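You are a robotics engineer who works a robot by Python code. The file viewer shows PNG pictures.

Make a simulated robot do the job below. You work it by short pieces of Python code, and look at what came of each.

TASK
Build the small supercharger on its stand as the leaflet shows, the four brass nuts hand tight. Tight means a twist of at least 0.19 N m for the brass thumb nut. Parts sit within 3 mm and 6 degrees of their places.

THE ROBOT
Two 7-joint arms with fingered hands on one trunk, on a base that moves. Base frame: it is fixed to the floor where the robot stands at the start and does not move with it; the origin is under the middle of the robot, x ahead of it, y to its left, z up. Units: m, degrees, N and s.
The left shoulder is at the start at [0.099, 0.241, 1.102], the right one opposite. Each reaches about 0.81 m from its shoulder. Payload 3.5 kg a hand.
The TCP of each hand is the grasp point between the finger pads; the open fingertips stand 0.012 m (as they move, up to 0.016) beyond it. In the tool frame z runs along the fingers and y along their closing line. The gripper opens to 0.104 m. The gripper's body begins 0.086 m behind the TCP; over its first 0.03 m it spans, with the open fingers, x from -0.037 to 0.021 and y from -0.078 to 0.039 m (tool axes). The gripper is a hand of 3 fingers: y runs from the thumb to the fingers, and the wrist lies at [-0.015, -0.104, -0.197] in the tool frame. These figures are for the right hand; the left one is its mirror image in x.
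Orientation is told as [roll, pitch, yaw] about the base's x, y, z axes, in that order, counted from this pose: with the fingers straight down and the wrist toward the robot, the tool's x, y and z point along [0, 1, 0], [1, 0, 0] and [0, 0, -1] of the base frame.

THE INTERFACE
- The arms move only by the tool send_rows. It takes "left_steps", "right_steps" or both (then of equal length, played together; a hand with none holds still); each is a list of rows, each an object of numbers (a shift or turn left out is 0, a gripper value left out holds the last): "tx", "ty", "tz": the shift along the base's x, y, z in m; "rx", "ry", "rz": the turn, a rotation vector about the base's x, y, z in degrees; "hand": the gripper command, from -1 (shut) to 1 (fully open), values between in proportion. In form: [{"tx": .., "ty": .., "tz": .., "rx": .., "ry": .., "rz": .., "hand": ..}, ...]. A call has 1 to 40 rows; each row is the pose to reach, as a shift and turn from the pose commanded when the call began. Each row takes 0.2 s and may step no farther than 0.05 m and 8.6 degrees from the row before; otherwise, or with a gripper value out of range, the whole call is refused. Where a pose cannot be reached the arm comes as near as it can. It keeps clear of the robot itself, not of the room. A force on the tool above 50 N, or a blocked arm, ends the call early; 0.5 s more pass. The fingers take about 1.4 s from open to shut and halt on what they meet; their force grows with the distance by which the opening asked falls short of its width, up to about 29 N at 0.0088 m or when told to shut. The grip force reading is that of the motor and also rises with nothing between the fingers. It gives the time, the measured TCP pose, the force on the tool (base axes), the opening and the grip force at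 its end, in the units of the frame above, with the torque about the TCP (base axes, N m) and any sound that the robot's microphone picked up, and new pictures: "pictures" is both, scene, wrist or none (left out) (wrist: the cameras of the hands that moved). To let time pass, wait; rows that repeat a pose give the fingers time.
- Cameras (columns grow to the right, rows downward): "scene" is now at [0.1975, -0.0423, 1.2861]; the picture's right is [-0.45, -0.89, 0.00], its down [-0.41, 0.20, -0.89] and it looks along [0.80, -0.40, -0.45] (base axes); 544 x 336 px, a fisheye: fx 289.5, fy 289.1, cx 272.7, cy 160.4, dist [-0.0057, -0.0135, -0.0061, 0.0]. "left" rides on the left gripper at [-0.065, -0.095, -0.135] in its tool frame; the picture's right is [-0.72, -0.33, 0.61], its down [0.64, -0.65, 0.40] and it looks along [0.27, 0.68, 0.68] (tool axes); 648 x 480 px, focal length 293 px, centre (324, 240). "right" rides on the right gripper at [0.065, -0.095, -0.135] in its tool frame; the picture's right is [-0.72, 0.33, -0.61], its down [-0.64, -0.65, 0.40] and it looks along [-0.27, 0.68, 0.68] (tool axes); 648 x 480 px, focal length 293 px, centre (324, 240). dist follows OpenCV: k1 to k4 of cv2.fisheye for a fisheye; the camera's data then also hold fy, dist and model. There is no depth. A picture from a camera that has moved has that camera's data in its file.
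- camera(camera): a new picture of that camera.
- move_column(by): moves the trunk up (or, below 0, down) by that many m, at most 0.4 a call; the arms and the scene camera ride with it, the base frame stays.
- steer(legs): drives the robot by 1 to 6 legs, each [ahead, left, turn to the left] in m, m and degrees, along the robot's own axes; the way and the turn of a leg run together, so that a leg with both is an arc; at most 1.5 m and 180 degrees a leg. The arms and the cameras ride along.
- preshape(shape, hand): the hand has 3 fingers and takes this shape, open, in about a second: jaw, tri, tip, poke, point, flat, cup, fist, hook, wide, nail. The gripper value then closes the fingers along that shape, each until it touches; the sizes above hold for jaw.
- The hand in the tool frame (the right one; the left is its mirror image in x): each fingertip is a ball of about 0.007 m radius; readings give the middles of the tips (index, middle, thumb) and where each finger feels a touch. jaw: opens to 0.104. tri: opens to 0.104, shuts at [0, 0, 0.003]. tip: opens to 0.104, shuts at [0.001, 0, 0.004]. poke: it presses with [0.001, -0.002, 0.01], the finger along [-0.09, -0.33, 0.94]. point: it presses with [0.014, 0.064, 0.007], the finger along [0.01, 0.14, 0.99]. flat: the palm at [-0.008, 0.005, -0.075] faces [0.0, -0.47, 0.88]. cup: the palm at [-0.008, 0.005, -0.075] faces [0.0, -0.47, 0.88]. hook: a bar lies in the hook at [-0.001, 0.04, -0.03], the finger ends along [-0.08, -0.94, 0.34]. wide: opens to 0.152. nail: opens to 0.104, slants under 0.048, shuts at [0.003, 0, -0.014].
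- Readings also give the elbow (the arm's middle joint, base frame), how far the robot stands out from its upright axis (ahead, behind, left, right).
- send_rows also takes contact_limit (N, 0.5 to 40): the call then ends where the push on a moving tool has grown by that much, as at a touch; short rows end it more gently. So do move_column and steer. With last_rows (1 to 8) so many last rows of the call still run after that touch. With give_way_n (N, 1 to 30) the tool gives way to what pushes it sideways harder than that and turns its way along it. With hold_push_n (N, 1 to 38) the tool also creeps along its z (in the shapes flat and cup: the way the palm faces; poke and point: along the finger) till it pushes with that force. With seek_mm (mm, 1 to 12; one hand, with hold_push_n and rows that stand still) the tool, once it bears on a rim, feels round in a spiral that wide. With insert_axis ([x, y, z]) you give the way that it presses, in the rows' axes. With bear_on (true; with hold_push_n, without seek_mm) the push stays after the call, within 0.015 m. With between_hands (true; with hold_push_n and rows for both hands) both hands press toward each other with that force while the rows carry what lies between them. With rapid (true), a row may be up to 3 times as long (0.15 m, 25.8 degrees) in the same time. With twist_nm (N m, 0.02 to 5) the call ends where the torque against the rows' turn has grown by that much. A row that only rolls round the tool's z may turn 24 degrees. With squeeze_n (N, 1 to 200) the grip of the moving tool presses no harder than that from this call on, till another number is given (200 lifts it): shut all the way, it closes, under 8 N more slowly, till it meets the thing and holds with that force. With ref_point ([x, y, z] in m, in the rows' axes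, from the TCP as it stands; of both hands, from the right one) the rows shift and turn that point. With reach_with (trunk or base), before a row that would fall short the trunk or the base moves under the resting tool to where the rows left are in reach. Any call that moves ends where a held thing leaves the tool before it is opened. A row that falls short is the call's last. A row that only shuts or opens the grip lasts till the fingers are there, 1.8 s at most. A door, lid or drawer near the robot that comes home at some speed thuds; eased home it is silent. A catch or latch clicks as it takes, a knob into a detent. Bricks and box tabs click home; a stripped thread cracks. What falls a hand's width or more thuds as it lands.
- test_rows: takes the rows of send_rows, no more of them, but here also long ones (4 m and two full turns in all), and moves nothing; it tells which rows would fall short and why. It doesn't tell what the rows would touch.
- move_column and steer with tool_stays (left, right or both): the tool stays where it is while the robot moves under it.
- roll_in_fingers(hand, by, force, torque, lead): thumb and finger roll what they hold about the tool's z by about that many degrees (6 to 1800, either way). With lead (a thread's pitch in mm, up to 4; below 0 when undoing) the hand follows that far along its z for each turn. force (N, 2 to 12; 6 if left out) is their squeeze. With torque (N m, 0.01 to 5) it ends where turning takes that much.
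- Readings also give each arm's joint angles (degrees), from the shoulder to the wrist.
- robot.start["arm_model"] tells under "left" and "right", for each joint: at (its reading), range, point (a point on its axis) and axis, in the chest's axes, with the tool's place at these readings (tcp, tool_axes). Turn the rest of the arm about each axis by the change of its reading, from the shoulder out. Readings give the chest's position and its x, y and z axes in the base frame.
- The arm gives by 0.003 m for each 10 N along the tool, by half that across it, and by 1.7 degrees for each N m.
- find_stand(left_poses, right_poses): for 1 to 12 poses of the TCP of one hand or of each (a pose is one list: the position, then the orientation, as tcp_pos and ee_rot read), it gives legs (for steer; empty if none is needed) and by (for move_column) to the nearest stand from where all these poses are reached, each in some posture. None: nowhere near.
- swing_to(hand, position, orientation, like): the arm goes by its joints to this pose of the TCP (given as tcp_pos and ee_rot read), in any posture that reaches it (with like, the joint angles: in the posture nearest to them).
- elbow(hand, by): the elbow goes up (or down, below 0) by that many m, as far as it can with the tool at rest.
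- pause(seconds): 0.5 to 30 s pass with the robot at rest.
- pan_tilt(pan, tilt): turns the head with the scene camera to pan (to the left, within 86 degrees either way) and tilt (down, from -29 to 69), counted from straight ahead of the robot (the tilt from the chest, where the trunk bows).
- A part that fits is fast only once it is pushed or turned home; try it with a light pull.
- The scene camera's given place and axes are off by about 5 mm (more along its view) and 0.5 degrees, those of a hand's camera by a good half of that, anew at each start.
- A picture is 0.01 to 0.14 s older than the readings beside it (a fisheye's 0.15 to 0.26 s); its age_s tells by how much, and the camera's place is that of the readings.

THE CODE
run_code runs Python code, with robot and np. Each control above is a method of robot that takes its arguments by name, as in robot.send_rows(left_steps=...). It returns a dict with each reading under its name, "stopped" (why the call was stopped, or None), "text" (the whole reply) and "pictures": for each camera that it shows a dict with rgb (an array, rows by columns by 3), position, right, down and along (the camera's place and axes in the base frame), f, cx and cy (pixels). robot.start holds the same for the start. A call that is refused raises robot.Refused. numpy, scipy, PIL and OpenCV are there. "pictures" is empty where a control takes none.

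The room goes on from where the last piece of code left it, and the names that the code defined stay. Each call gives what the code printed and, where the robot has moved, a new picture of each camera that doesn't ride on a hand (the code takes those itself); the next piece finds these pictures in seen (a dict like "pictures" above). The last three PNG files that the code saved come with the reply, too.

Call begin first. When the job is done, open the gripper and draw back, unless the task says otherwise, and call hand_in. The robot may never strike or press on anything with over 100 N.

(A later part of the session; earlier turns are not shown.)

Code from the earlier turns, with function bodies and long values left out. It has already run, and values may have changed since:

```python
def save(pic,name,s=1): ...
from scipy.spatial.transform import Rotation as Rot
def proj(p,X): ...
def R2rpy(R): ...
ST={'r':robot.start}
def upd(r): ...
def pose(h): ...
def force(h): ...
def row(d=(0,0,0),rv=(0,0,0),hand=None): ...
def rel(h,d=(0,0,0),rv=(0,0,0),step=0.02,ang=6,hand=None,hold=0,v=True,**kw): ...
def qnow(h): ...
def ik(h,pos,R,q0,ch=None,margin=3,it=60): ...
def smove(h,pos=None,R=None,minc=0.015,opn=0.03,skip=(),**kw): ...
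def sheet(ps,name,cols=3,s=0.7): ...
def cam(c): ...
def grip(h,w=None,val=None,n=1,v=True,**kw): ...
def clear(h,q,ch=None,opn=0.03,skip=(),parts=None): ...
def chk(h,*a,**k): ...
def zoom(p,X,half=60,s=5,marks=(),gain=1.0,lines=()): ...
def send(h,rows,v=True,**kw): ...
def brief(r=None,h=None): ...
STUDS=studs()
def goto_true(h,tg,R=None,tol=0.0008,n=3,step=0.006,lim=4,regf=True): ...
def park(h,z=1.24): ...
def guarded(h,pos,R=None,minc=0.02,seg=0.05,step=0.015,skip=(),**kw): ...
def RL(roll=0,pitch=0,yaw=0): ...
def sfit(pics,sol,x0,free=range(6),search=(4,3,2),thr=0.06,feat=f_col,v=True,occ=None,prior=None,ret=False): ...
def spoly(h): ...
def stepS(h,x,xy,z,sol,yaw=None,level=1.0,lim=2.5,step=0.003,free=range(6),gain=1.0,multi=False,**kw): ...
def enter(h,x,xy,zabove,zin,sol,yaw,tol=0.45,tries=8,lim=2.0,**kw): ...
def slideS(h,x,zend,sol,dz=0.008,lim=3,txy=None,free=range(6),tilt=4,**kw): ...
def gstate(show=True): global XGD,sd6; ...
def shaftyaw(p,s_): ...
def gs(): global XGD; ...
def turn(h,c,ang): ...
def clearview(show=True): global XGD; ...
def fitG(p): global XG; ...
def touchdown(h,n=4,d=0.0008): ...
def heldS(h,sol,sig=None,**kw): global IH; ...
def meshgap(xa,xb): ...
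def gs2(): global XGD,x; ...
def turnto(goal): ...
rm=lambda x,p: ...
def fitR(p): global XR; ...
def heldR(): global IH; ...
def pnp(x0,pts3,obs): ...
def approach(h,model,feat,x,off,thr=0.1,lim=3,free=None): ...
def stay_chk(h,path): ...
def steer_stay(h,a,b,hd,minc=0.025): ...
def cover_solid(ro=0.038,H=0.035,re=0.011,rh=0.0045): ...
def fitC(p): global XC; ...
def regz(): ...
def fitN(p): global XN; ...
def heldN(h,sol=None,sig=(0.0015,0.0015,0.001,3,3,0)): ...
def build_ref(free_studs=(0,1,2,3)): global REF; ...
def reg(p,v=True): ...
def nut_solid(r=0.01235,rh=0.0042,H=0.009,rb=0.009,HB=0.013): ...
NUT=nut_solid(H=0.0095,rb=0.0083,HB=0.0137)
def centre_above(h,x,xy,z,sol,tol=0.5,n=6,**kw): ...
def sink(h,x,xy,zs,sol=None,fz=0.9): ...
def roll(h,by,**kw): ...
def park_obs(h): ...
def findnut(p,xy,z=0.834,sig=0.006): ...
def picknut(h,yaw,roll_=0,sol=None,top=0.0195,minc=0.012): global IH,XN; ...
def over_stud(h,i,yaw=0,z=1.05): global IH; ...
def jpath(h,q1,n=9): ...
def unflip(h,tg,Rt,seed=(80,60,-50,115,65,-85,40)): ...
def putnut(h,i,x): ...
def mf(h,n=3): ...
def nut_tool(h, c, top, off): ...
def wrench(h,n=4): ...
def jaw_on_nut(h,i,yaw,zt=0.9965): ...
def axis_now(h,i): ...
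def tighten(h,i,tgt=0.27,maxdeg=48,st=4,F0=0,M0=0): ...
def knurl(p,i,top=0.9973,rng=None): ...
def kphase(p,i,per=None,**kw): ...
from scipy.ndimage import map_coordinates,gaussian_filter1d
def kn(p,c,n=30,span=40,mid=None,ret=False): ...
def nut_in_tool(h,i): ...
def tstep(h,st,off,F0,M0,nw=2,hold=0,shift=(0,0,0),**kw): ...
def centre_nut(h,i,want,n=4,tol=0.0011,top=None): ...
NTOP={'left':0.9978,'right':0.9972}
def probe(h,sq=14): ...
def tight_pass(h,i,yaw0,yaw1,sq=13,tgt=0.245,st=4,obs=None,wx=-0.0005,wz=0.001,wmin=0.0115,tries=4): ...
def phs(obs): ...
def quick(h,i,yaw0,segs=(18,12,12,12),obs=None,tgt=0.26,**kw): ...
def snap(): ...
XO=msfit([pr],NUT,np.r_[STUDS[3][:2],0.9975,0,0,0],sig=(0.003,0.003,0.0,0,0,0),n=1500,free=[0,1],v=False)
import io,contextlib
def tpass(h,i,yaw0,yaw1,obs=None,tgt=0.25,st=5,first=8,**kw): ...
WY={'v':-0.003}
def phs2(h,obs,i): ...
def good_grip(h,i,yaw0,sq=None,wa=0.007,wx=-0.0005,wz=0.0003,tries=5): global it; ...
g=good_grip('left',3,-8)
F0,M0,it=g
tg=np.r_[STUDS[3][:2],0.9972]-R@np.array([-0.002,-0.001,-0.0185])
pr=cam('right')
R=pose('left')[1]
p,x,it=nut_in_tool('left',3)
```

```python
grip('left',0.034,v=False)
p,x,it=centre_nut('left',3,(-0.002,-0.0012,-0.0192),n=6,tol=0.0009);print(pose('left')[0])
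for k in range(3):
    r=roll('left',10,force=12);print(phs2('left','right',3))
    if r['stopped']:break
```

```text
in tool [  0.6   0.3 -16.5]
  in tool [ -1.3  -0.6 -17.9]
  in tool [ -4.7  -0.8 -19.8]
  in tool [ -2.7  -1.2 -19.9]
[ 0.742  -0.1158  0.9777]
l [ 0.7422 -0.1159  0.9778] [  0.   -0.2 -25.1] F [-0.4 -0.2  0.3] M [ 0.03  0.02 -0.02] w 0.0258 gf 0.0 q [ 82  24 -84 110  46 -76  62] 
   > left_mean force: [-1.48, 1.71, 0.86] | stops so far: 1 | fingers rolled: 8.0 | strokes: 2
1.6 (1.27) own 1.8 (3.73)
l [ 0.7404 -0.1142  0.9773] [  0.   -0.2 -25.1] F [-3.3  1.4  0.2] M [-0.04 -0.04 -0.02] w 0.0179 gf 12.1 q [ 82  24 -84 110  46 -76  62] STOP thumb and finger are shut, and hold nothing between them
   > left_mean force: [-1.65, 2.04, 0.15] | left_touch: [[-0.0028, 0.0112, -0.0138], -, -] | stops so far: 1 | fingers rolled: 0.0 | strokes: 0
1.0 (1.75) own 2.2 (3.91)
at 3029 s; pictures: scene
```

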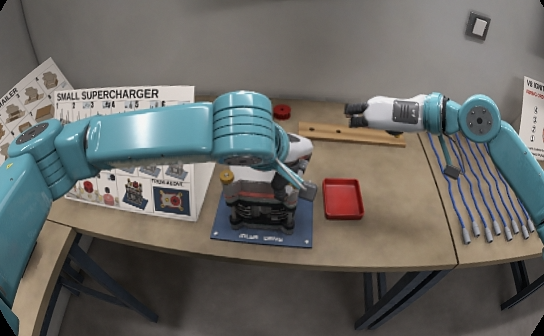

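```python
pr=cam('right');p=cam('left');print(ST['r']['left_fingertips'])
ims=[zoom(pr,XO[:3],50,7,gain=1.4),zoom(p,x[:3],50,7,gain=1.4)]
grip('left',0.03,v=False)
p,x,it=centre_nut('left',3,(-0.002,-0.0012,-0.0192),n=4,tol=0.001)
r=roll('left',32,force=12);print(phs2('left','right',3))
pr=cam('right');p=cam('left');ims+=[zoom(pr,XO[:3],50,7,gain=1.4),zoom(p,x[:3],50,7,gain=1.4)]
sheet(ims,'a.png',2,0.9)
```

```text
[[-0.0026, 0.0156, -0.0145], [0.0094, -0.0017, -0.059], [-0.0031, -0.0189, -0.0145]]
  in tool [ -2.5  -1.  -20.1]
l [ 0.74   -0.1143  0.9775] [  0.1  -0.3 -25. ] F [-2.9  1.4  0.6] M [-0.04 -0.02  0.03] w 0.0168 gf 12.4 q [ 82  24 -84 110  46 -76  62] STOP thumb and finger are shut, and hold nothing between them
   > left_mean force: [-0.64, 1.19, 0.76] | left_touch: [[-0.0027, 0.0117, -0.0134], -, -] | stops so far: 1 | fingers rolled: 0.0 | strokes: 0
1.3 (1.58) own 2.5 (3.83)
at 3032 s; pictures: scene, a.png
```

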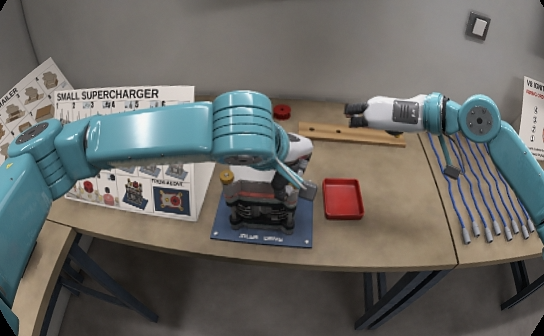

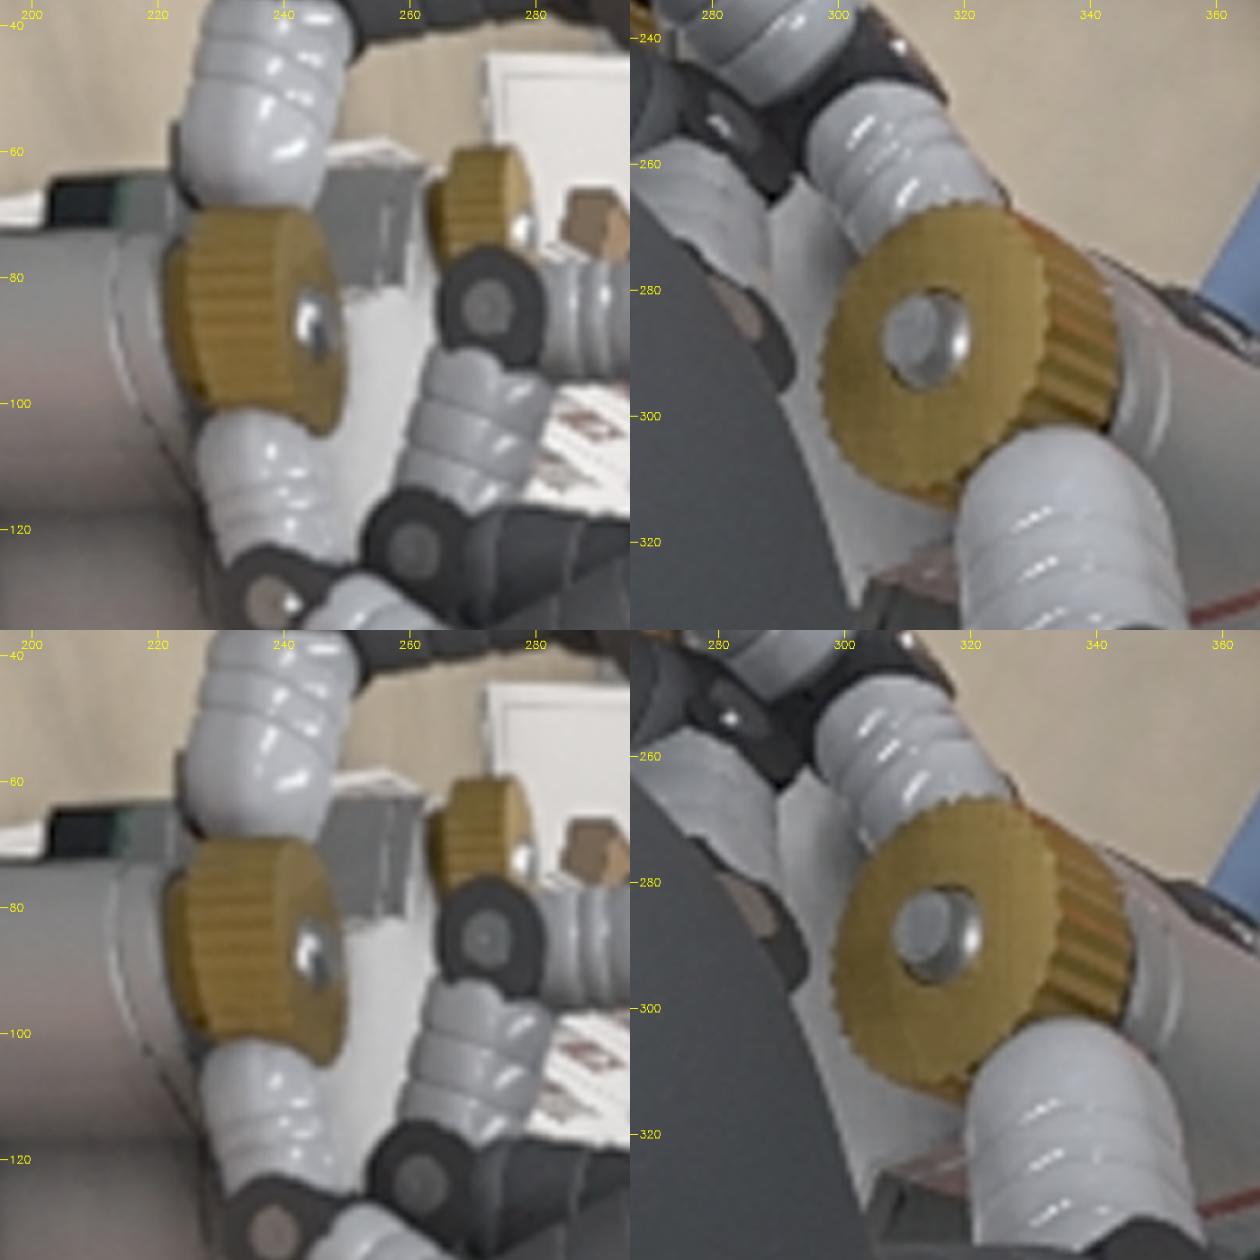

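```python
grip('left',0.03,v=False)
p,x,it=centre_nut('left',3,(-0.002,-0.0012,-0.0192),n=4,tol=0.001)
F0,M0=wrench('left',4)
grip('left',val=-1,n=2,squeeze_n=8);grip('left',val=-1,n=2,squeeze_n=16)
for k in range(9):
    Mz,F,r=tstep('left',4,np.array([-0.002,-0.0012,0]),F0,M0,nw=1,ang=5);print(phs2('left','right',3))
    if Mz>0.29 or np.linalg.norm(F)>8:break
grip('left',0.034,v=False);print(phs2('left','right',3))
```

```text
in tool [ -3.3  -0.3 -19.9]
  in tool [ -0.3  -0.2 -20.4]
  in tool [ -2.1  -1.8 -18.8]
w 0.0161 gf 8.1 tips [[-0.0029, 0.0151, -0.0124], [0.0094, -0.004, -0.0551], [-0.0038, -0.0182, -0.0145]] {'left_touch': [[-0.003, 0.0094, -0.0126], None, [-0.0019, -0.0138, -0.0154]]}
w 0.016 gf 15.7 tips [[-0.0024, 0.0134, -0.0133], [0.0088, -0.0027, -0.0581], [-0.0038, -0.0182, -0.0145]] {'left_touch': [[-0.0031, 0.0107, -0.0132], None, [-0.0023, -0.0135, -0.0149]]}
-28.8 [ 0.7415 -0.1148  0.9798] Mz 0.094 0.063 [-3.4  4.4  1.3] 0.0155 16.1 [[-2.4, 13.4], [8.7, -1.9], [-4.7, -18.5]] 1.1 (1.71) own 2.1 (4.93)
-32.8 [ 0.7418 -0.1143  0.9791] Mz 0.122 0.183 [-5.9  3.2  0.6] 0.0154 16.4 [[-2.4, 13.4], [8.7, -1.9], [-4.7, -18.5]] 0.6 (1.46) own 2.0 (4.96)
-36.3 [ 0.7421 -0.1143  0.9792] Mz 0.241 0.172 [-4.9  3.5  1.2] 0.0154 16.3 [[-2.4, 13.4], [8.7, -1.9], [-5.1, -18.0]] 1.1 (1.59) own 2.0 (5.17)
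-40.8 [ 0.7416 -0.1166  0.9796] Mz 0.198 0.158 [-7.5  0.5  0. ] 0.0154 16.2 [[-2.5, 15.4], [8.7, -1.9], [-3.7, -18.0]] 2.1 (1.23) own 1.8 (5.58)
-44.6 [ 0.7394 -0.1175  0.978 ] Mz 0.188 0.159 [-10.8   0.6   2.7] 0.0144 16.6 [[-4.4, 12.4], [8.7, -1.9], [-3.0, -16.9]] -2.3 (1.99) own -0.1 (2.05)
1.2 (0.46) own -2.5 (0.57)
at 3045 s; pictures: scene
```

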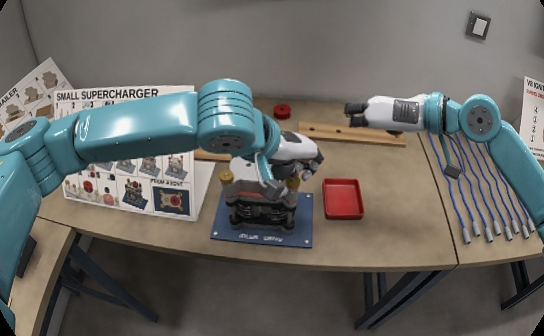

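```python
def npass(h,i,yaw0,yaw1,obs,sq=20,want=(-0.002,0.0,-0.019),tgt=0.26,st=3,first=6,fmax=9):
    global it
    s=1 if h=='left' else -1;want=np.array(want)*[s,1,1]
    y=R2rpy(pose(h)[1])[2]
    if abs(yaw0-y)>2:
        t,R=pose(h);rel(h,(0,0,0),Rot.from_matrix(RL(0,0,yaw0)@R.T).as_rotvec(degrees=True),ang=6,hold=1,ref_point=R@np.r_[want[:2],0],v=False,contact_limit=5)
    p,x,it=centre_nut(h,i,want,n=6,tol=0.001)
    F0,M0=wrench(h,5);print(phs2(h,obs,i))
    grip(h,val=-1,n=2,squeeze_n=8,v=False);grip(h,val=-1,n=2,squeeze_n=sq);F=force(h)-F0;Ms=[];res='end'
    for k in range(int((yaw0-yaw1-first)/st)+1):
        R=pose(h)[1];sh=R[:,1]*np.clip(F@R[:,1],-6,6)*0.0001;sh[2]=0
        Mz,F,r=tstep(h,st if k else first,it,F0,M0,nw=2,ang=5,shift=sh);print((R.T@F).round(1),phs2(h,obs,i));Ms.append(Mz)
        if len(Ms)>1 and np.mean(Ms[-2:])>tgt:res='TIGHT';break
        if np.linalg.norm(F)>fmax or r[h+'_width']<0.009 or Mz<max(Ms)-0.12:res='slip';break
    grip(h,0.034,v=False);print(res,phs2(h,obs,i));return res
r=rel('left',(-0.002,0.002,0.001),v=False)
res=npass('left',3,-20,-62,'right')
```

```text
in tool [ -1.7   2.6 -17.7]
  in tool [ -2.   -0.1 -19.1]
1.3 (1.56) own 1.7 (3.03)
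w 0.0149 gf 19.9 tips [[-0.009, 0.0132, -0.0132], [0.0078, -0.0029, -0.0581], [-0.0039, -0.0186, -0.0148]] {'left_touch': [[-0.0083, 0.0098, -0.0129], None, [-0.0037, -0.013, -0.0157]]}
-26.2 [ 0.7395 -0.1177  0.9786] Mz 0.030 -0.035 [-4.1 -3.6  0.2] 0.0119 20.3 [[-3.2, 11.8], [8.4, -1.9], [-7.9, -16.5]] [-4.8 -2.7 -0.2] -4.5 (1.1) own -5.7 (2.1)
-28.9 [ 0.7391 -0.1178  0.9788] Mz 0.006 -0.025 [-1.5 -8.1  0. ] 0.0119 20.0 [[-3.2, 11.8], [8.4, -1.9], [-7.0, -15.2]] [-7.9  2.2  0. ] 4.5 (0.71) own -3.8 (4.45)
-32.0 [ 0.7391 -0.1196  0.9778] Mz 0.051 0.082 [-6.2 -8.1  0.9] 0.0119 19.8 [[-3.2, 11.8], [8.4, -1.9], [-7.0, -15.2]] [-10.1  -1.6  -0.8] -4.4 (0.73) own -4.5 (4.63)
slip 5.7 (1.66) own -5.7 (3.95)
at 3058 s; pictures: scene
```

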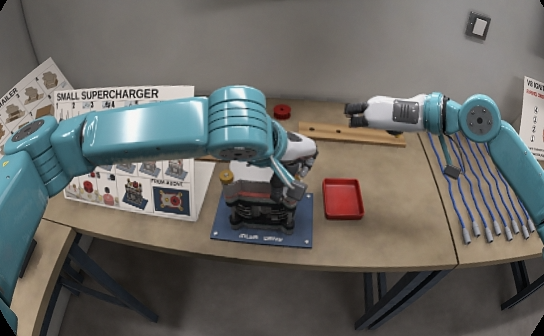

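```python
r=rel('left',(0.001,0.003,0.0),v=False)
res=npass('left',3,-22,-62,'right',sq=16,want=(-0.0025,-0.0005,-0.019),first=8,st=4)
```

```text
in tool [ -6.4  -2.2 -19.9]
  in tool [ -3.4  -0.5 -17.8]
  in tool [ -2.5   1.2 -18.9]
  in tool [ -3.4   0.  -19.2]
  in tool [ -2.3  -0.9 -19.4]
5.7 (2.15) own 5.5 (3.6)
w 0.0171 gf 16.0 tips [[-0.0027, 0.015, -0.0122], [0.0081, -0.0016, -0.0582], [-0.0029, -0.0186, -0.0149]] {'left_touch': [[-0.0019, 0.0112, -0.0126], None, [-0.0011, -0.0146, -0.0156]]}
-29.7 [ 0.7404 -0.1153  0.9772] Mz 0.058 0.037 [-4.4 -0.4  0.6] 0.0166 16.3 [[-3.5, 14.9], [9.1, -1.5], [-3.6, -18.6]] [-2.  -3.9 -0.6] 5.3 (1.5) own -5.7 (4.43)
-33.4 [ 0.7409 -0.1158  0.9781] Mz 0.028 0.006 [-2.6  1.1  0.2] 0.0165 16.5 [[-3.5, 14.9], [9.1, -1.5], [-2.2, -17.0]] [-0.3 -2.8 -0.3] 5.2 (1.45) own -5.6 (5.17)
-37.5 [ 0.7415 -0.1152  0.9782] Mz 0.057 0.062 [-3.7  0.9 -0.2] 0.0164 16.3 [[-3.5, 14.9], [9.1, -1.5], [-2.2, -17.0]] [-1.3 -3.6  0.2] 5.6 (1.56) own -5.9 (4.7)
-41.4 [ 0.7417 -0.1149  0.9782] Mz 0.084 0.091 [-2.8  0.9  0.2] 0.0161 16.7 [[-3.5, 14.9], [9.1, -1.5], [-2.2, -17.0]] [-1.  -2.8 -0.2] 4.2 (0.63) own 5.9 (5.84)
-45.3 [ 0.7416 -0.1152  0.9782] Mz 0.095 0.128 [-1.   0.7  0. ] 0.0161 15.6 [[-3.5, 14.9], [9.1, -1.5], [-2.2, -16.7]] [-0.2 -1.2 -0. ] 4.4 (0.57) own 5.5 (5.7)
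-49.4 [ 0.7414 -0.1152  0.9781] Mz 0.131 0.182 [-0.6  0.6 -0.1] 0.0161 15.7 [[-3.5, 14.9], [9.1, -1.5], [-2.1, -16.9]] [-0.  -0.8  0.1] 3.8 (1.24) own 5.1 (5.09)
-53.1 [ 0.7418 -0.1152  0.9781] Mz 0.132 0.148 [-2.6  0.3 -0.3] 0.016 15.5 [[-3.5, 14.9], [9.1, -1.5], [-2.1, -16.9]] [-1.8 -2.   0.3] 0.4 (1.37) own 1.4 (5.67)
-57.2 [ 0.7419 -0.1155  0.9781] Mz 0.126 0.177 [-2.3  2.2 -1.2] 0.016 15.8 [[-3.5, 14.9], [9.1, -1.5], [-2.1, -16.9]] [-0.6 -3.2  1.2] -5.0 (1.31) own -2.3 (5.53)
-61.2 [ 0.74   -0.1152  0.9781] Mz 0.174 0.151 [ 0.2  2.5 -0.2] 0.016 15.7 [[-3.5, 14.9], [9.1, -1.5], [-2.1, -16.9]] [ 1.5 -2.   0.3] 2.8 (0.94) own -5.0 (5.62)
end 5.9 (0.45) own -4.5 (5.15)
at 3078 s; pictures: scene
```

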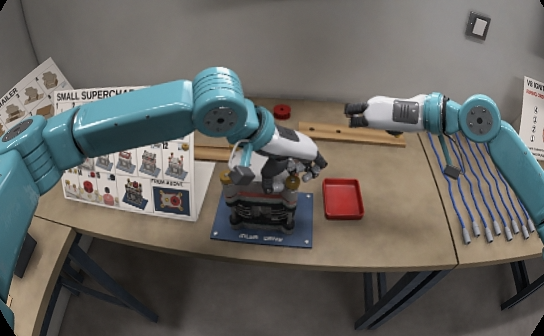

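```python
def phown(h):
    p=cam(h);t,R=pose(h);x=sfit([p],NUT,np.r_[(t+R@it)[:2],NTOP[h],0,0,0],free=[0,1],search=(4,3,2,1.5),v=False);d=p['position']-x[:3]
    s=1 if h=='left' else -1
    return kn(p,x,span=28,mid=np.degrees(np.arctan2(d[1],d[0]))+s*30)
def npass(h,i,yaw0,yaw1,sq=16,want=(-0.0025,-0.0005,-0.019),tgt=0.245,st=4,first=8,fmax=8,wopen=0.034,closeq=8):
    global it
    s=1 if h=='left' else -1;want=np.array(want)*[s,1,1]
    y=R2rpy(pose(h)[1])[2]
    with contextlib.redirect_stdout(io.StringIO()) as so:
        if abs(yaw0-y)>2:
            t,R=pose(h);r=rel(h,(0,0,0),Rot.from_matrix(RL(0,0,yaw0)@R.T).as_rotvec(degrees=True),ang=6,hold=1,ref_point=R@np.r_[want[:2],0],v=False,contact_limit=5)
            if r['stopped']:raise RuntimeError(r['stopped'])
        p,x,it=centre_nut(h,i,want,n=7,tol=0.001)
    F0,M0=wrench(h,5);p0=phown(h)[1]
    grip(h,val=-1,n=2,squeeze_n=closeq,v=False);r=grip(h,val=-1,n=2,squeeze_n=sq,v=False);F=force(h)-F0;Ms=[];res='end'
    pp=phown(h)[1];tot=0;log=[f'it {(it*1000).round(1)} open {p0} shut {pp} w{r[h+"_width"]}']
    for k in range(int((yaw0-yaw1-first)/st)+1):
        R=pose(h)[1];sh=R[:,1]*np.clip(F@R[:,1],-6,6)*0.0001;sh[2]=0
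        with contextlib.redirect_stdout(io.StringIO()) as so: Mz,F,r=tstep(h,st if k else first,it,F0,M0,nw=2,ang=5,shift=sh)
        if r['stopped'] or 'sound' in r['text']:print(r['text'][-300:])
        a,ph_=phown(h);d=(pp-ph_+4)%12-4;tot+=d;pp=ph_;Ms.append(Mz);Ft=R.T@F
        log.append('%d: M%.2f F(%.0f,%.0f,%.0f) w%.0f n%.0f'%(R2rpy(pose(h)[1])[2],Mz,*Ft,ST['r'][h+'_width']*1000,tot)+('?' if a<2 else ''))
        if len(Ms)>1 and np.mean(Ms[-2:])>tgt:res='TIGHT';break
        if np.linalg.norm(F)>fmax or r[h+'_width']<0.009 or Mz<max(Ms)-0.12:res='slip';break
    grip(h,wopen,v=False);print(' | '.join(log));print(res,'open',phown(h));return res
print(chk('left',None,RL(0,0,-74),0.012,('studs',)))
for j in range(3):
    res=npass('left',3,(-18,-22,-16)[j],-72)
    if res=='TIGHT':break
```

```text
((0.033, 'shaft', 'thumb'), 0.0001, array([ 84.,  28., -83.,  96.,  84., -56.,  -9.]))
it [ -2.3  -0.9 -19.7] open -4.7 shut -4.1 w0.0163 | -25: M0.18 F(3,1,-0) w16 n1 | -29: M0.19 F(1,1,-0) w16 n3 | -33: M0.29 F(1,0,0) w16 n6 | -37: M0.08 F(-5,0,0) w16 n6
slip open (np.float64(1.08), np.float64(-1.1))
it [ -2.7   0.2 -18.8] open 1.8 shut 2.5 w0.0159 | -29: M0.18 F(4,1,0) w16 n0 | -34: M0.23 F(4,1,-0) w16 n0 | -38: M0.22 F(-1,-0,-1) w15 n-1? | -42: M0.07 F(-5,-1,-1) w15 n0
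slip open (np.float64(4.78), np.float64(2.3))
it [ -2.1  -0.5 -19.8] open 2.2 shut 2.8 w0.0162 | -23: M0.10 F(2,0,0) w15 n1 | -27: M0.13 F(3,0,0) w15 n1 | -31: M0.23 F(1,-0,-0) w15 n-3 | -35: M0.27 F(1,-1,-0) w15 n1
TIGHT open (np.float64(3.85), np.float64(1.9))
at 3116 s; pictures: scene
```

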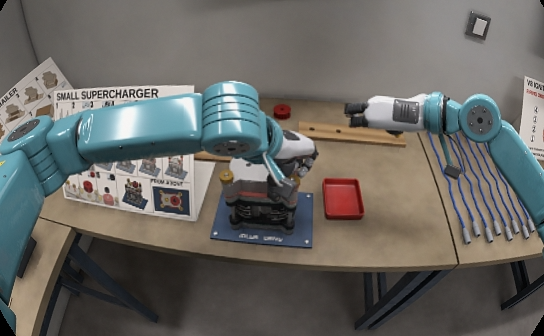

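```python
res=npass('left',3,-20,-60,want=(-0.0025,-0.0005,-0.0175),tgt=0.235,st=3)
print(pose('left')[0])
pr=cam('right');save(zoom(pr,XO[:3],45,9,gain=1.4),'a.png')
```

```text
it [ -1.8  -1.4 -17.6] open 1.7 shut 2.0 w0.0151 | -27: M0.12 F(1,-3,0) w14 n-0 | -29: M0.23 F(3,-3,1) w14 n0 | -33: M0.31 F(3,-2,1) w14 n-0
TIGHT open (np.float64(5.03), np.float64(1.5))
[ 0.7419 -0.116   0.9806]
at 3129 s; pictures: scene, a.png
```

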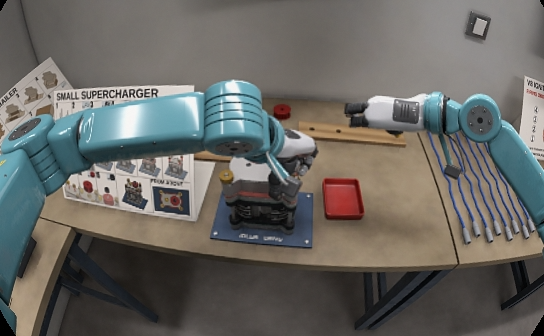

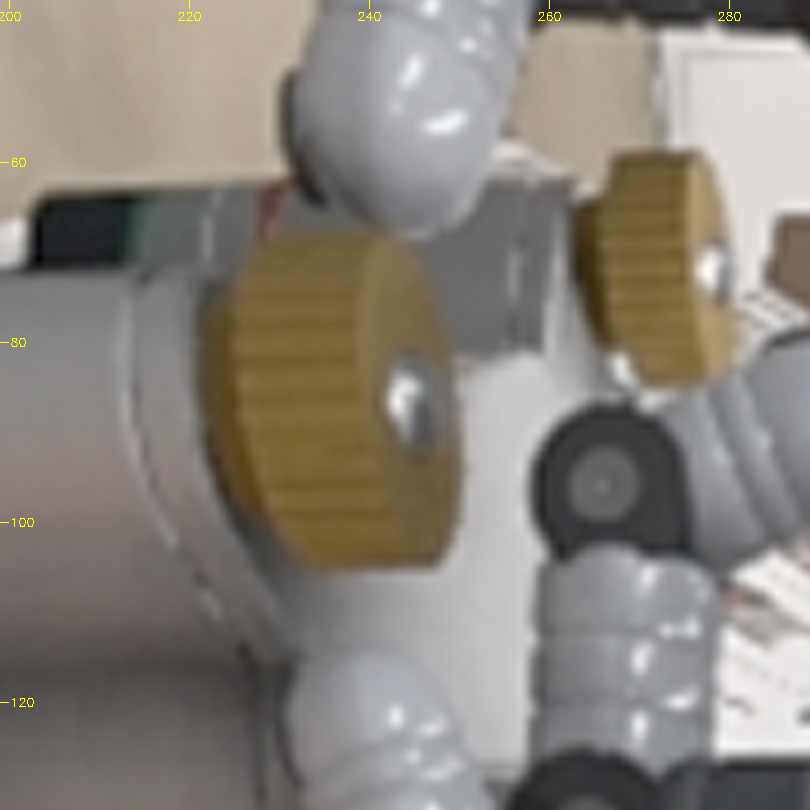

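```python
r=rel('left',(0,0,0.075),step=0.008,contact_limit=4,v=False)
t,R=pose('right');smove('right',t+[-0.03,-0.08,0.08],R,opn=0.005,minc=0.03,v=False);park('right');brief()
def nail_on(h,i,yaw,zoff=-0.018):
    s=1 if h=='left' else -1
    R=RL(0,0,yaw);tg=np.r_[STUDS[i][:2],0.9973]-R@np.array([-0.002*s,-0.001,zoff])
    guarded(h,np.r_[tg[:2],1.055],R,minc=0.012)
    goto_true(h,tg+[0,0,0.025],R,tol=0.0012,n=3,step=0.006,lim=3)
    p=cam(h);pq=reg(p,v=False);d=p['position']-pq['position'];print('reg',(d*1000).round(1));NTOP[h]=0.9973+d[2]
    goto_true(h,tg,R,tol=0.001,n=2,step=0.004,lim=3)
    p,x,it_=nut_in_tool(h,i);print(it_,ST['r'].get(h+'_touch'),force(h));save(zoom(p,x[:3],110,4,lines=NUT(x,p),gain=1.4),'a.png')
nail_on('left',2,30)
for yaw in (35,15,0,-5):print(yaw,chk('left',None,RL(0,0,yaw),0.012,('studs',)))
```

```text
l [ 0.7405 -0.1146  1.0539] [ -0.2  -0.2 -34. ] F [-0.5  0.   0. ] M [ 0.01 -0.02 -0.02] w 0.0347 gf 0.1 q [ 92  26 -80 110  61 -75  51] 
r [ 0.6222 -0.5003  1.2401] [ 0.1 -0.1 10.5] F [0.  0.2 0.6] M [-0.01  0.01 -0.02] w 0.0039 gf 0.1 q [  83   85  -26  120   98 -100   27] 
l [ 0.8234 -0.1131  1.0552] [ 0.  -0.1 29.6] F [ 0.3 -0.4  0.2] M [-0.01  0.03  0.02] w 0.0347 gf 0.0 q [  94    2  -82   77   49 -104   96] 
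   clear [(0.042, 'studs', 'thumb'), (0.043, 'shaft', 'thumb')]
  goto err [ 0.8 -0.1 -0.7] 1
reg [0.5 0.6 0.4]
  goto err [0.  0.5 0.9] 1
[-0.0025 -0.0025 -0.0176] None [-0.7638 -0.2379  0.5   ]
35 ((0.036, 'shaft', 'thumb'), 0.0002, array([  87.,    0.,  -86.,   73.,   44., -100.,  103.]))
15 ((0.028, 'shaft', 'thumb'), 0.0, array([ 88.,   8., -87.,  83.,  44., -90.,  89.]))
0 ((0.018, 'shaft', 'thumb'), 0.0, array([ 88.,  13., -88.,  87.,  46., -80.,  77.]))
-5 ((0.015, 'shaft', 'thumb'), 0.0, array([ 88.,  14., -88.,  88.,  47., -77.,  72.]))
at 3146 s; pictures: scene, a.png
```

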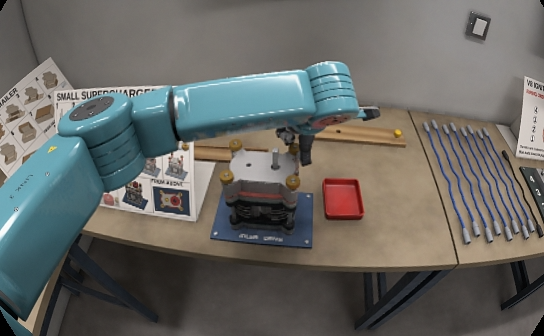

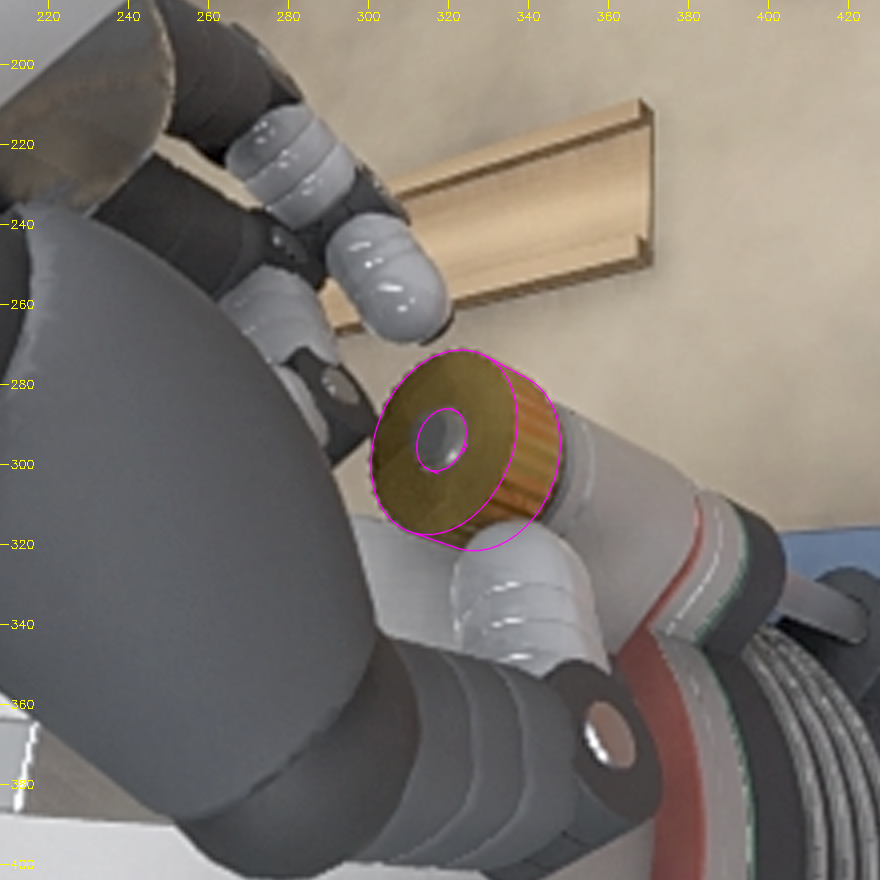

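```python
for j in range(3):
    res=npass('left',2,(38,34,40)[j],3,want=(-0.0022,-0.0005,-0.018),tgt=0.245,st=3,first=7)
    if res=='TIGHT':break
```

```text
it [ -2.2   0.5 -18.4] open 2.7 shut 3.6 w0.0179 | 30: M-0.00 F(-7,2,0) w17 n0 | 27: M0.09 F(-6,1,0) w17 n0 | 24: M0.07 F(-8,1,2) w17 n1
slip open (np.float64(1.04), np.float64(2.8))
it [ -2.5  -1.5 -17.2] open 2.7 shut 3.4 w0.0178 | 27: M0.09 F(6,-1,-3) w17 n0? | 24: M0.05 F(5,-1,-2) w17 n0 | 21: M0.03 F(5,-2,-2) w17 n0 | 18: M-0.03 F(4,-0,-2) w17 n-4 | 15: M0.05 F(3,-1,-2) w16 n1 | 12: M0.15 F(2,-2,-4) w16 n6 | 9: M0.16 F(3,-3,-2) w16 n6 | 6: M0.22 F(3,-3,-1) w16 n6 | 3: M0.21 F(2,-0,-2) w16 n12
end open (np.float64(1.57), np.float64(2.6))
it [ -1.5  -0.2 -17.2] open 2.7 shut 2.9 w0.0174 | 33: M0.14 F(5,2,-2) w18 n-0 | 30: M0.11 F(2,2,-0) w18 n-0 | 26: M-0.07 F(1,-2,-0) w18 n-1
slip open (np.float64(1.62), np.float64(3.4))
at 3193 s; pictures: scene
```

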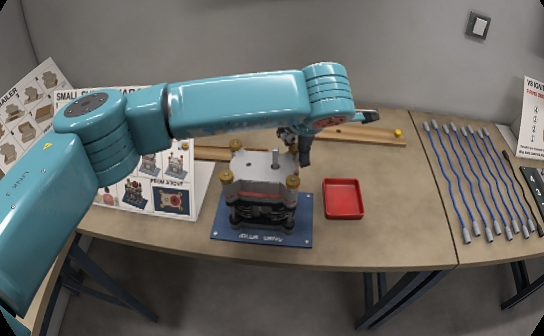

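```python
def knr(p,c,A,r=0.0122,dz=0.0,n=30):
    g=p['rgb'].astype(float);out=[]
    P=np.c_[c[0]+r*np.cos(np.radians(A)),c[1]+r*np.sin(np.radians(A)),np.full(len(A),c[2]+dz)];uv=np.array([proj(p,X)[:2] for X in P])
    S=map_coordinates(g.mean(2),[uv[:,1],uv[:,0]],order=3);S=S-gaussian_filter1d(S,12);w=np.hanning(len(A));z=np.sum(w*S*np.exp(1j*n*np.radians(A)))/w.sum()
    return round(abs(z),2),round(np.degrees(np.angle(z))/n,1)
p,x,it_=nut_in_tool('left',2);d=p['position']-x[:3];a0=np.degrees(np.arctan2(d[1],d[0]));print(a0)
print([(m,)+tuple(map(float,kn(p,x,span=25,mid=a0+m))) for m in (-20,0,15,30,45,60)])
print([(m,)+tuple(map(float,knr(p,x,np.arange(a0+m-30,a0+m+30,0.5)))) for m in range(0,360,30)])
save(zoom(p,x[:3],40,10,gain=1.6),'a.png')
```

```text
-118.95073450760948
[(-20, 4.91, 2.5), (0, 3.15, 2.9), (15, 1.27, 3.3), (30, 1.73, 3.6), (45, 2.33, 4.5), (60, 1.38, 5.6)]
[(0, 3.43, 3.7), (30, 1.25, -5.6), (60, 1.66, -5.6), (90, 3.06, 6.0), (120, 1.83, -5.0), (150, 4.21, -5.7), (180, 6.2, -5.6), (210, 3.71, 4.8), (240, 10.32, 4.9), (270, 5.45, 5.3), (300, 1.49, 4.4), (330, 0.76, 2.1)]
at 3193 s; pictures: a.png
```

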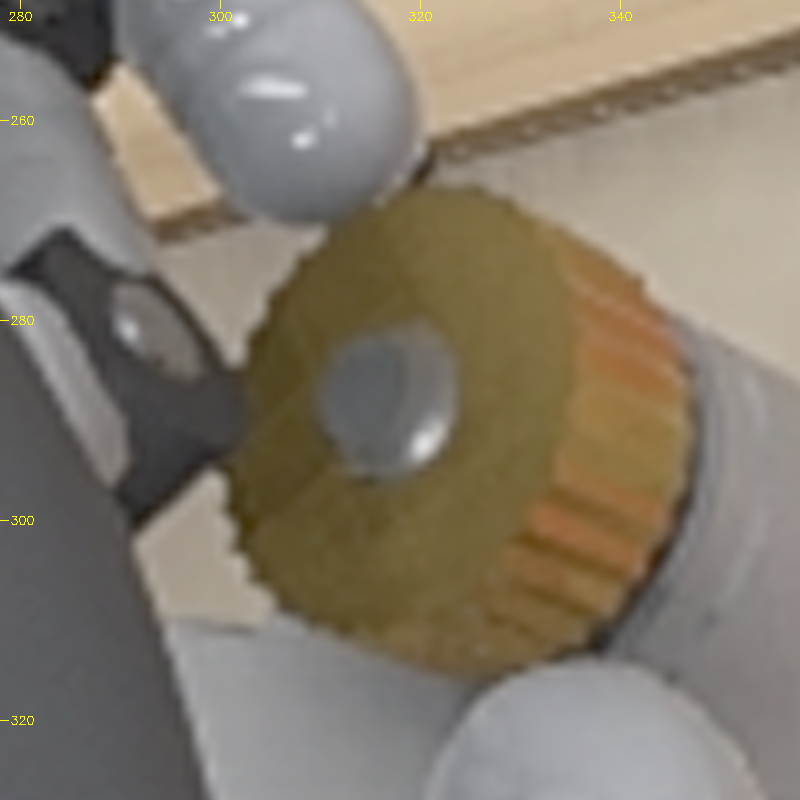

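```python
def phown(h):
    p=cam(h);t,R=pose(h);x=sfit([p],NUT,np.r_[(t+R@it)[:2],NTOP[h],0,0,0],free=[0,1],search=(4,3,2,1.5),v=False)
    s=1 if h=='left' else -1;m=R2rpy(R)[2]+s*98
    return tuple(map(float,knr(p,x,np.arange(m-32,m+32,0.5))))
for j in range(2):
    res=npass('left',2,(17,15)[j],-3,want=(-0.0022,-0.0008,-0.018),tgt=0.245,st=2.5,first=6)
    if res=='TIGHT':break
```

```text
it [ -2.3  -1.1 -17.1] open 5.3 shut 4.9 w0.0172 | 11: M0.02 F(3,-5,-4) w16 n-0 | 8: M0.08 F(2,-5,-2) w16 n0 | 6: M0.09 F(2,-3,-1) w16 n1 | 4: M0.10 F(3,-3,-2) w16 n2 | 1: M0.14 F(3,-2,-3) w16 n1 | 0: M0.15 F(4,-2,-2) w16 n2
end open (15.05, 4.4)
it [ -2.9  -0.7 -17.6] open 4.5 shut 4.5 w0.0162 | 8: M0.04 F(2,-5,-1) w15 n0 | 5: M0.10 F(3,-5,-3) w16 n1 | 3: M0.13 F(2,-2,-4) w16 n0 | 0: M0.18 F(2,0,-2) w15 n1 | -1: M0.16 F(2,1,0) w15 n1
end open (0.18, 4.0)
at 3223 s; pictures: scene
```

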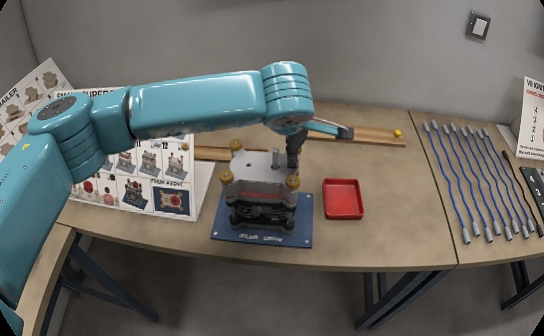

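```python
for j in range(2):
    res=npass('left',2,(30,26)[j],-4,want=(-0.0022,-0.0003,-0.0188),tgt=0.245,st=3,first=8,sq=17)
    if res=='TIGHT':break
```

```text
it [ -2.4   0.1 -18.5] open 4.1 shut 3.8 w0.0181 | 22: M0.08 F(-3,-4,-1) w17 n-1 | 19: M0.14 F(-5,-2,-1) w16 n-0 | 16: M0.17 F(-7,1,1) w16 n-1 | 13: M0.18 F(-6,1,1) w16 n-1 | 10: M0.18 F(-5,-0,-0) w16 n1? | 6: M0.19 F(-4,-1,0) w16 n-2? | 4: M0.17 F(-5,-1,-1) w16 n-0? | 0: M0.09 F(-2,-2,1) w16 n-0 | -1: M0.09 F(-0,-3,0) w16 n0
end open (16.05, 4.9)
it [ -1.6  -1.1 -18.1] open 4.0 shut 3.8 w0.0184 | 17: M-0.00 F(6,-3,-3) w17 n-2 | 14: M0.02 F(5,-3,-2) w17 n0 | 12: M0.04 F(4,-1,-2) w17 n-0 | 8: M0.06 F(3,0,-2) w17 n0 | 6: M0.09 F(4,-1,-3) w17 n-0 | 3: M0.12 F(4,0,-2) w17 n-0 | 0: M0.17 F(5,-1,-3) w17 n-0 | -2: M0.20 F(5,-2,-2) w17 n-1
end open (16.19, 4.4)
at 3260 s; pictures: scene
```

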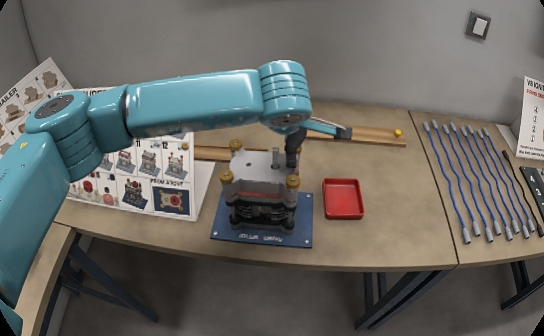

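```python
r=rel('left',(0,0,0.08),step=0.008,contact_limit=4,v=False)
q=qnow('left')
for yaw in (-40,-75,-85,-100,-125):
    q,e=ik('left',np.r_[STUDS[2][:2],0.979],RL(0,0,yaw),q);print(yaw,q.round(),round(e,4),clear('left',q,opn=0.012,skip=('studs',))[:2])
```

```text
-40 [ 88.  21. -86.  86.  64. -57.  30.] 0.0001 [(0.003, 'shaft', 'thumb'), (0.141, 'leaf', 'wrist')]
-75 [ 86.  17. -81.  69.  96. -59. -29.] 0.0001 [(0.018, 'shaft', 'thumb'), (0.104, 'leaf', 'fore')]
-85 [ 86.  14. -79.  61. 102. -64. -45.] 0.0 [(0.025, 'shaft', 'thumb'), (0.094, 'leaf', 'fore')]
-100 [ 86.   7. -76.  46. 108. -75. -66.] 0.0002 [(0.033, 'shaft', 'thumb'), (0.086, 'leaf', 'fore')]
-125 [  90.   -7.  -76.   18.  110.  -93. -100.] 0.0124 [(0.031, 'shaft', 'thumb'), (0.091, 'leaf', 'cam')]
at 3264 s; pictures: scene
```

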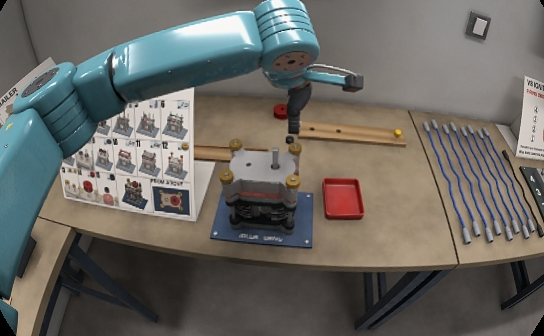

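```python
guarded('left',(0.82,-0.03,1.07),RL(0,0,-10),minc=0.02)
nail_on('left',1,-10)
print(chk('left',None,RL(0,0,-58),0.012,('studs',)))
for j in range(3):
    res=npass('left',1,(-10,-18,-14)[j],-56,want=(-0.0022,-0.0005,-0.018),tgt=0.24,st=3,first=7)
    if res=='TIGHT':break
```

```text
l [ 0.819  -0.0303  1.0706] [  0.4   0.1 -10. ] F [ 0.   0.6 -0.4] M [-0.01 -0.    0.  ] w 0.0336 gf 0.0 q [ 96  30 -81  99  59 -79  59] 
   clear [(0.059, 'shaft', 'thumb'), (0.061, 'studs', 'thumb')]
l [0.8253 0.0019 1.055 ] [ 0.3  0.1 -9.9] F [-1.1  0.8 -0.2] M [-0.03 -0.02 -0.03] w 0.0336 gf 0.0 q [ 93  35 -81 100  58 -76  56] 
   clear [(0.041, 'studs', 'thumb'), (0.073, 'leaf', 'fing')]
  goto err [-0.4  0.1  0. ] 2
reg [-0.5 -0.5  0. ]
  goto err [ 1.5 -0.4 -0.2] 1
[-0.0021 -0.0017 -0.0196] None [-0.3584 -0.5306 -0.7   ]
((0.043, 'leaf', 'wrist'), 0.0001, array([ 86.,  37., -83.,  85.,  90., -54., -14.]))
it [ -1.7  -1.2 -18.8] open -3.8 shut -3.8 w0.0156 | -16: M0.14 F(1,-3,-0) w15 n0 | -20: M0.11 F(-3,-2,0) w15 n0 | -23: M0.07 F(-7,-7,-1) w15 n0?
slip open (12.58, -4.2)
it [ -2.5  -0.5 -18.2] open -3.6 shut -4.1 w0.0183 | -24: M0.06 F(-4,-2,-0) w16 n7? | -27: M0.11 F(-5,-2,-1) w15 n7? | -30: M0.08 F(-6,-2,-0) w14 n13? | -33: M0.09 F(-7,-2,-0) w14 n14? | -36: M0.15 F(-8,0,0) w13 n14? | -39: M0.18 F(-7,-0,-0) w14 n16? | -43: M0.07 F(-12,-1,-1) w12 n14?
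slip open (1.37, 3.9)
it [ -2.3  -0.4 -17.7] open -3.9 shut -4.4 w0.018 | -20: M0.08 F(2,-2,-0) w17 n0 | -22: M-0.02 F(6,-2,-0) w17 n-0 | -26: M0.00 F(8,-1,-0) w16 n0
slip open (2.23, -2.9)
at 3313 s; pictures: scene, a.png
```

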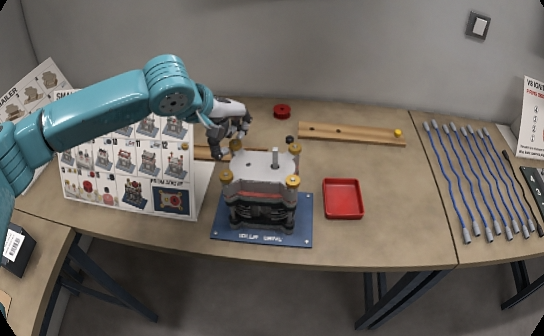

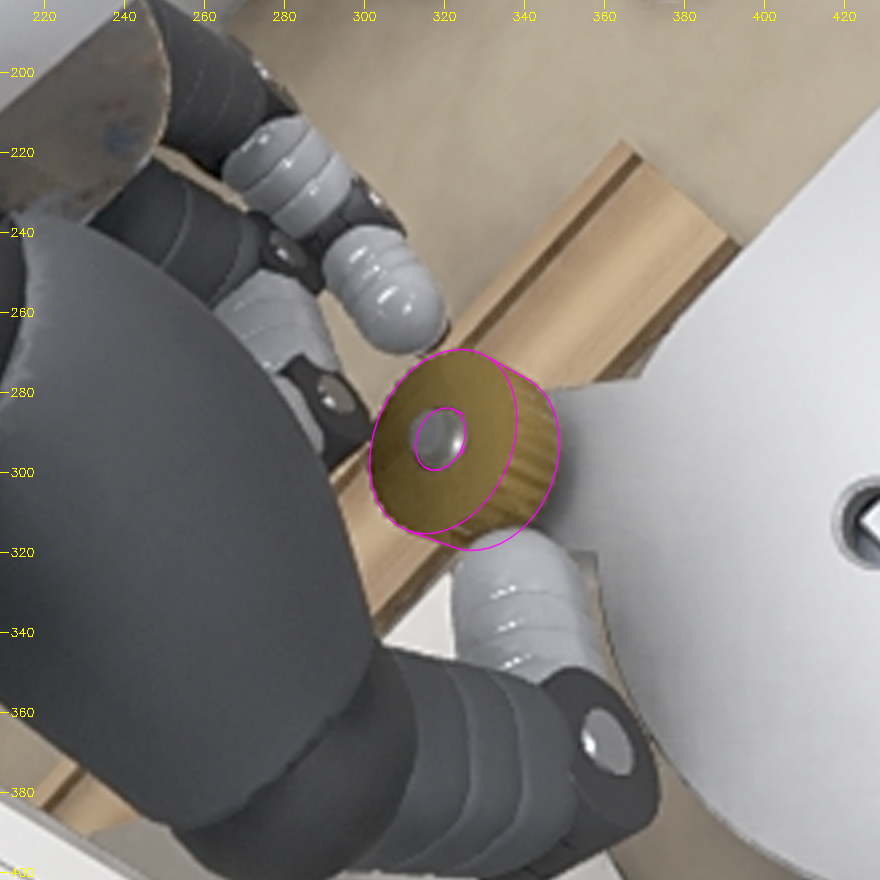

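```python
r=rel('left',(0,0,0.075),step=0.008,contact_limit=4,v=False)
nail_on('left',0,-18)
print(chk('left',None,RL(0,0,-62),0.012,('studs',)))
for j in range(3):
    res=npass('left',0,(-18,-26,-22)[j],-62,want=(-0.0022,-0.0005,-0.018),tgt=0.24,st=3,first=7)
    if res=='TIGHT':break
```

```text
l [0.7409 0.0025 1.0553] [  0.1   0.4 -18. ] F [ 0.6  0.1 -0.3] M [-0.03  0.01  0.01] w 0.0343 gf 0.1 q [ 92  44 -79 121  60 -79  59] 
   clear [(0.042, 'studs', 'thumb'), (0.071, 'shaft', 'fing')]
  goto err [-0.3  0.  -0.6] 2
reg [1.5 0.5 1.2]
  goto err [ 0.5 -1.8  0.5] 1
[-0.002  -0.0015 -0.0184] None [ 0.5369 -0.0423  0.8   ]
((0.051, 'shaft', 'fing'), 0.0001, array([ 86.,  48., -86., 107.,  85., -52.,  -4.]))
it [ -1.8  -0.6 -17.5] open 1.7 shut 0.8 w0.0179 | -24: M0.10 F(3,-2,-0) w17 n1 | -27: M0.13 F(3,-2,-0) w17 n2 | -30: M0.16 F(3,-1,0) w17 n4 | -33: M0.17 F(4,-2,-2) w17 n7 | -36: M0.17 F(4,0,0) w15 n9 | -39: M0.18 F(3,-0,1) w15 n10 | -42: M0.17 F(3,0,3) w15 n10 | -45: M0.18 F(3,-1,-0) w15 n12 | -48: M0.24 F(3,-1,2) w15 n11 | -51: M0.18 F(2,2,2) w14 n11 | -55: M0.08 F(-5,-3,2) w14 n14?
slip open (1.04, -4.9)
it [ -2.4  -1.3 -18.5] open 2.2 shut 2.5 w0.0169 | -32: M0.01 F(2,-1,-2) w17 n0 | -35: M0.07 F(1,-3,-2) w17 n1 | -38: M0.12 F(3,-4,-3) w16 n0 | -41: M0.19 F(4,-1,-1) w16 n1 | -44: M0.21 F(3,-2,-1) w16 n2 | -47: M0.23 F(3,2,0) w16 n-0? | -50: M0.27 F(4,2,-0) w16 n2
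TIGHT open (7.14, 2.3)
at 3360 s; pictures: scene, a.png
```

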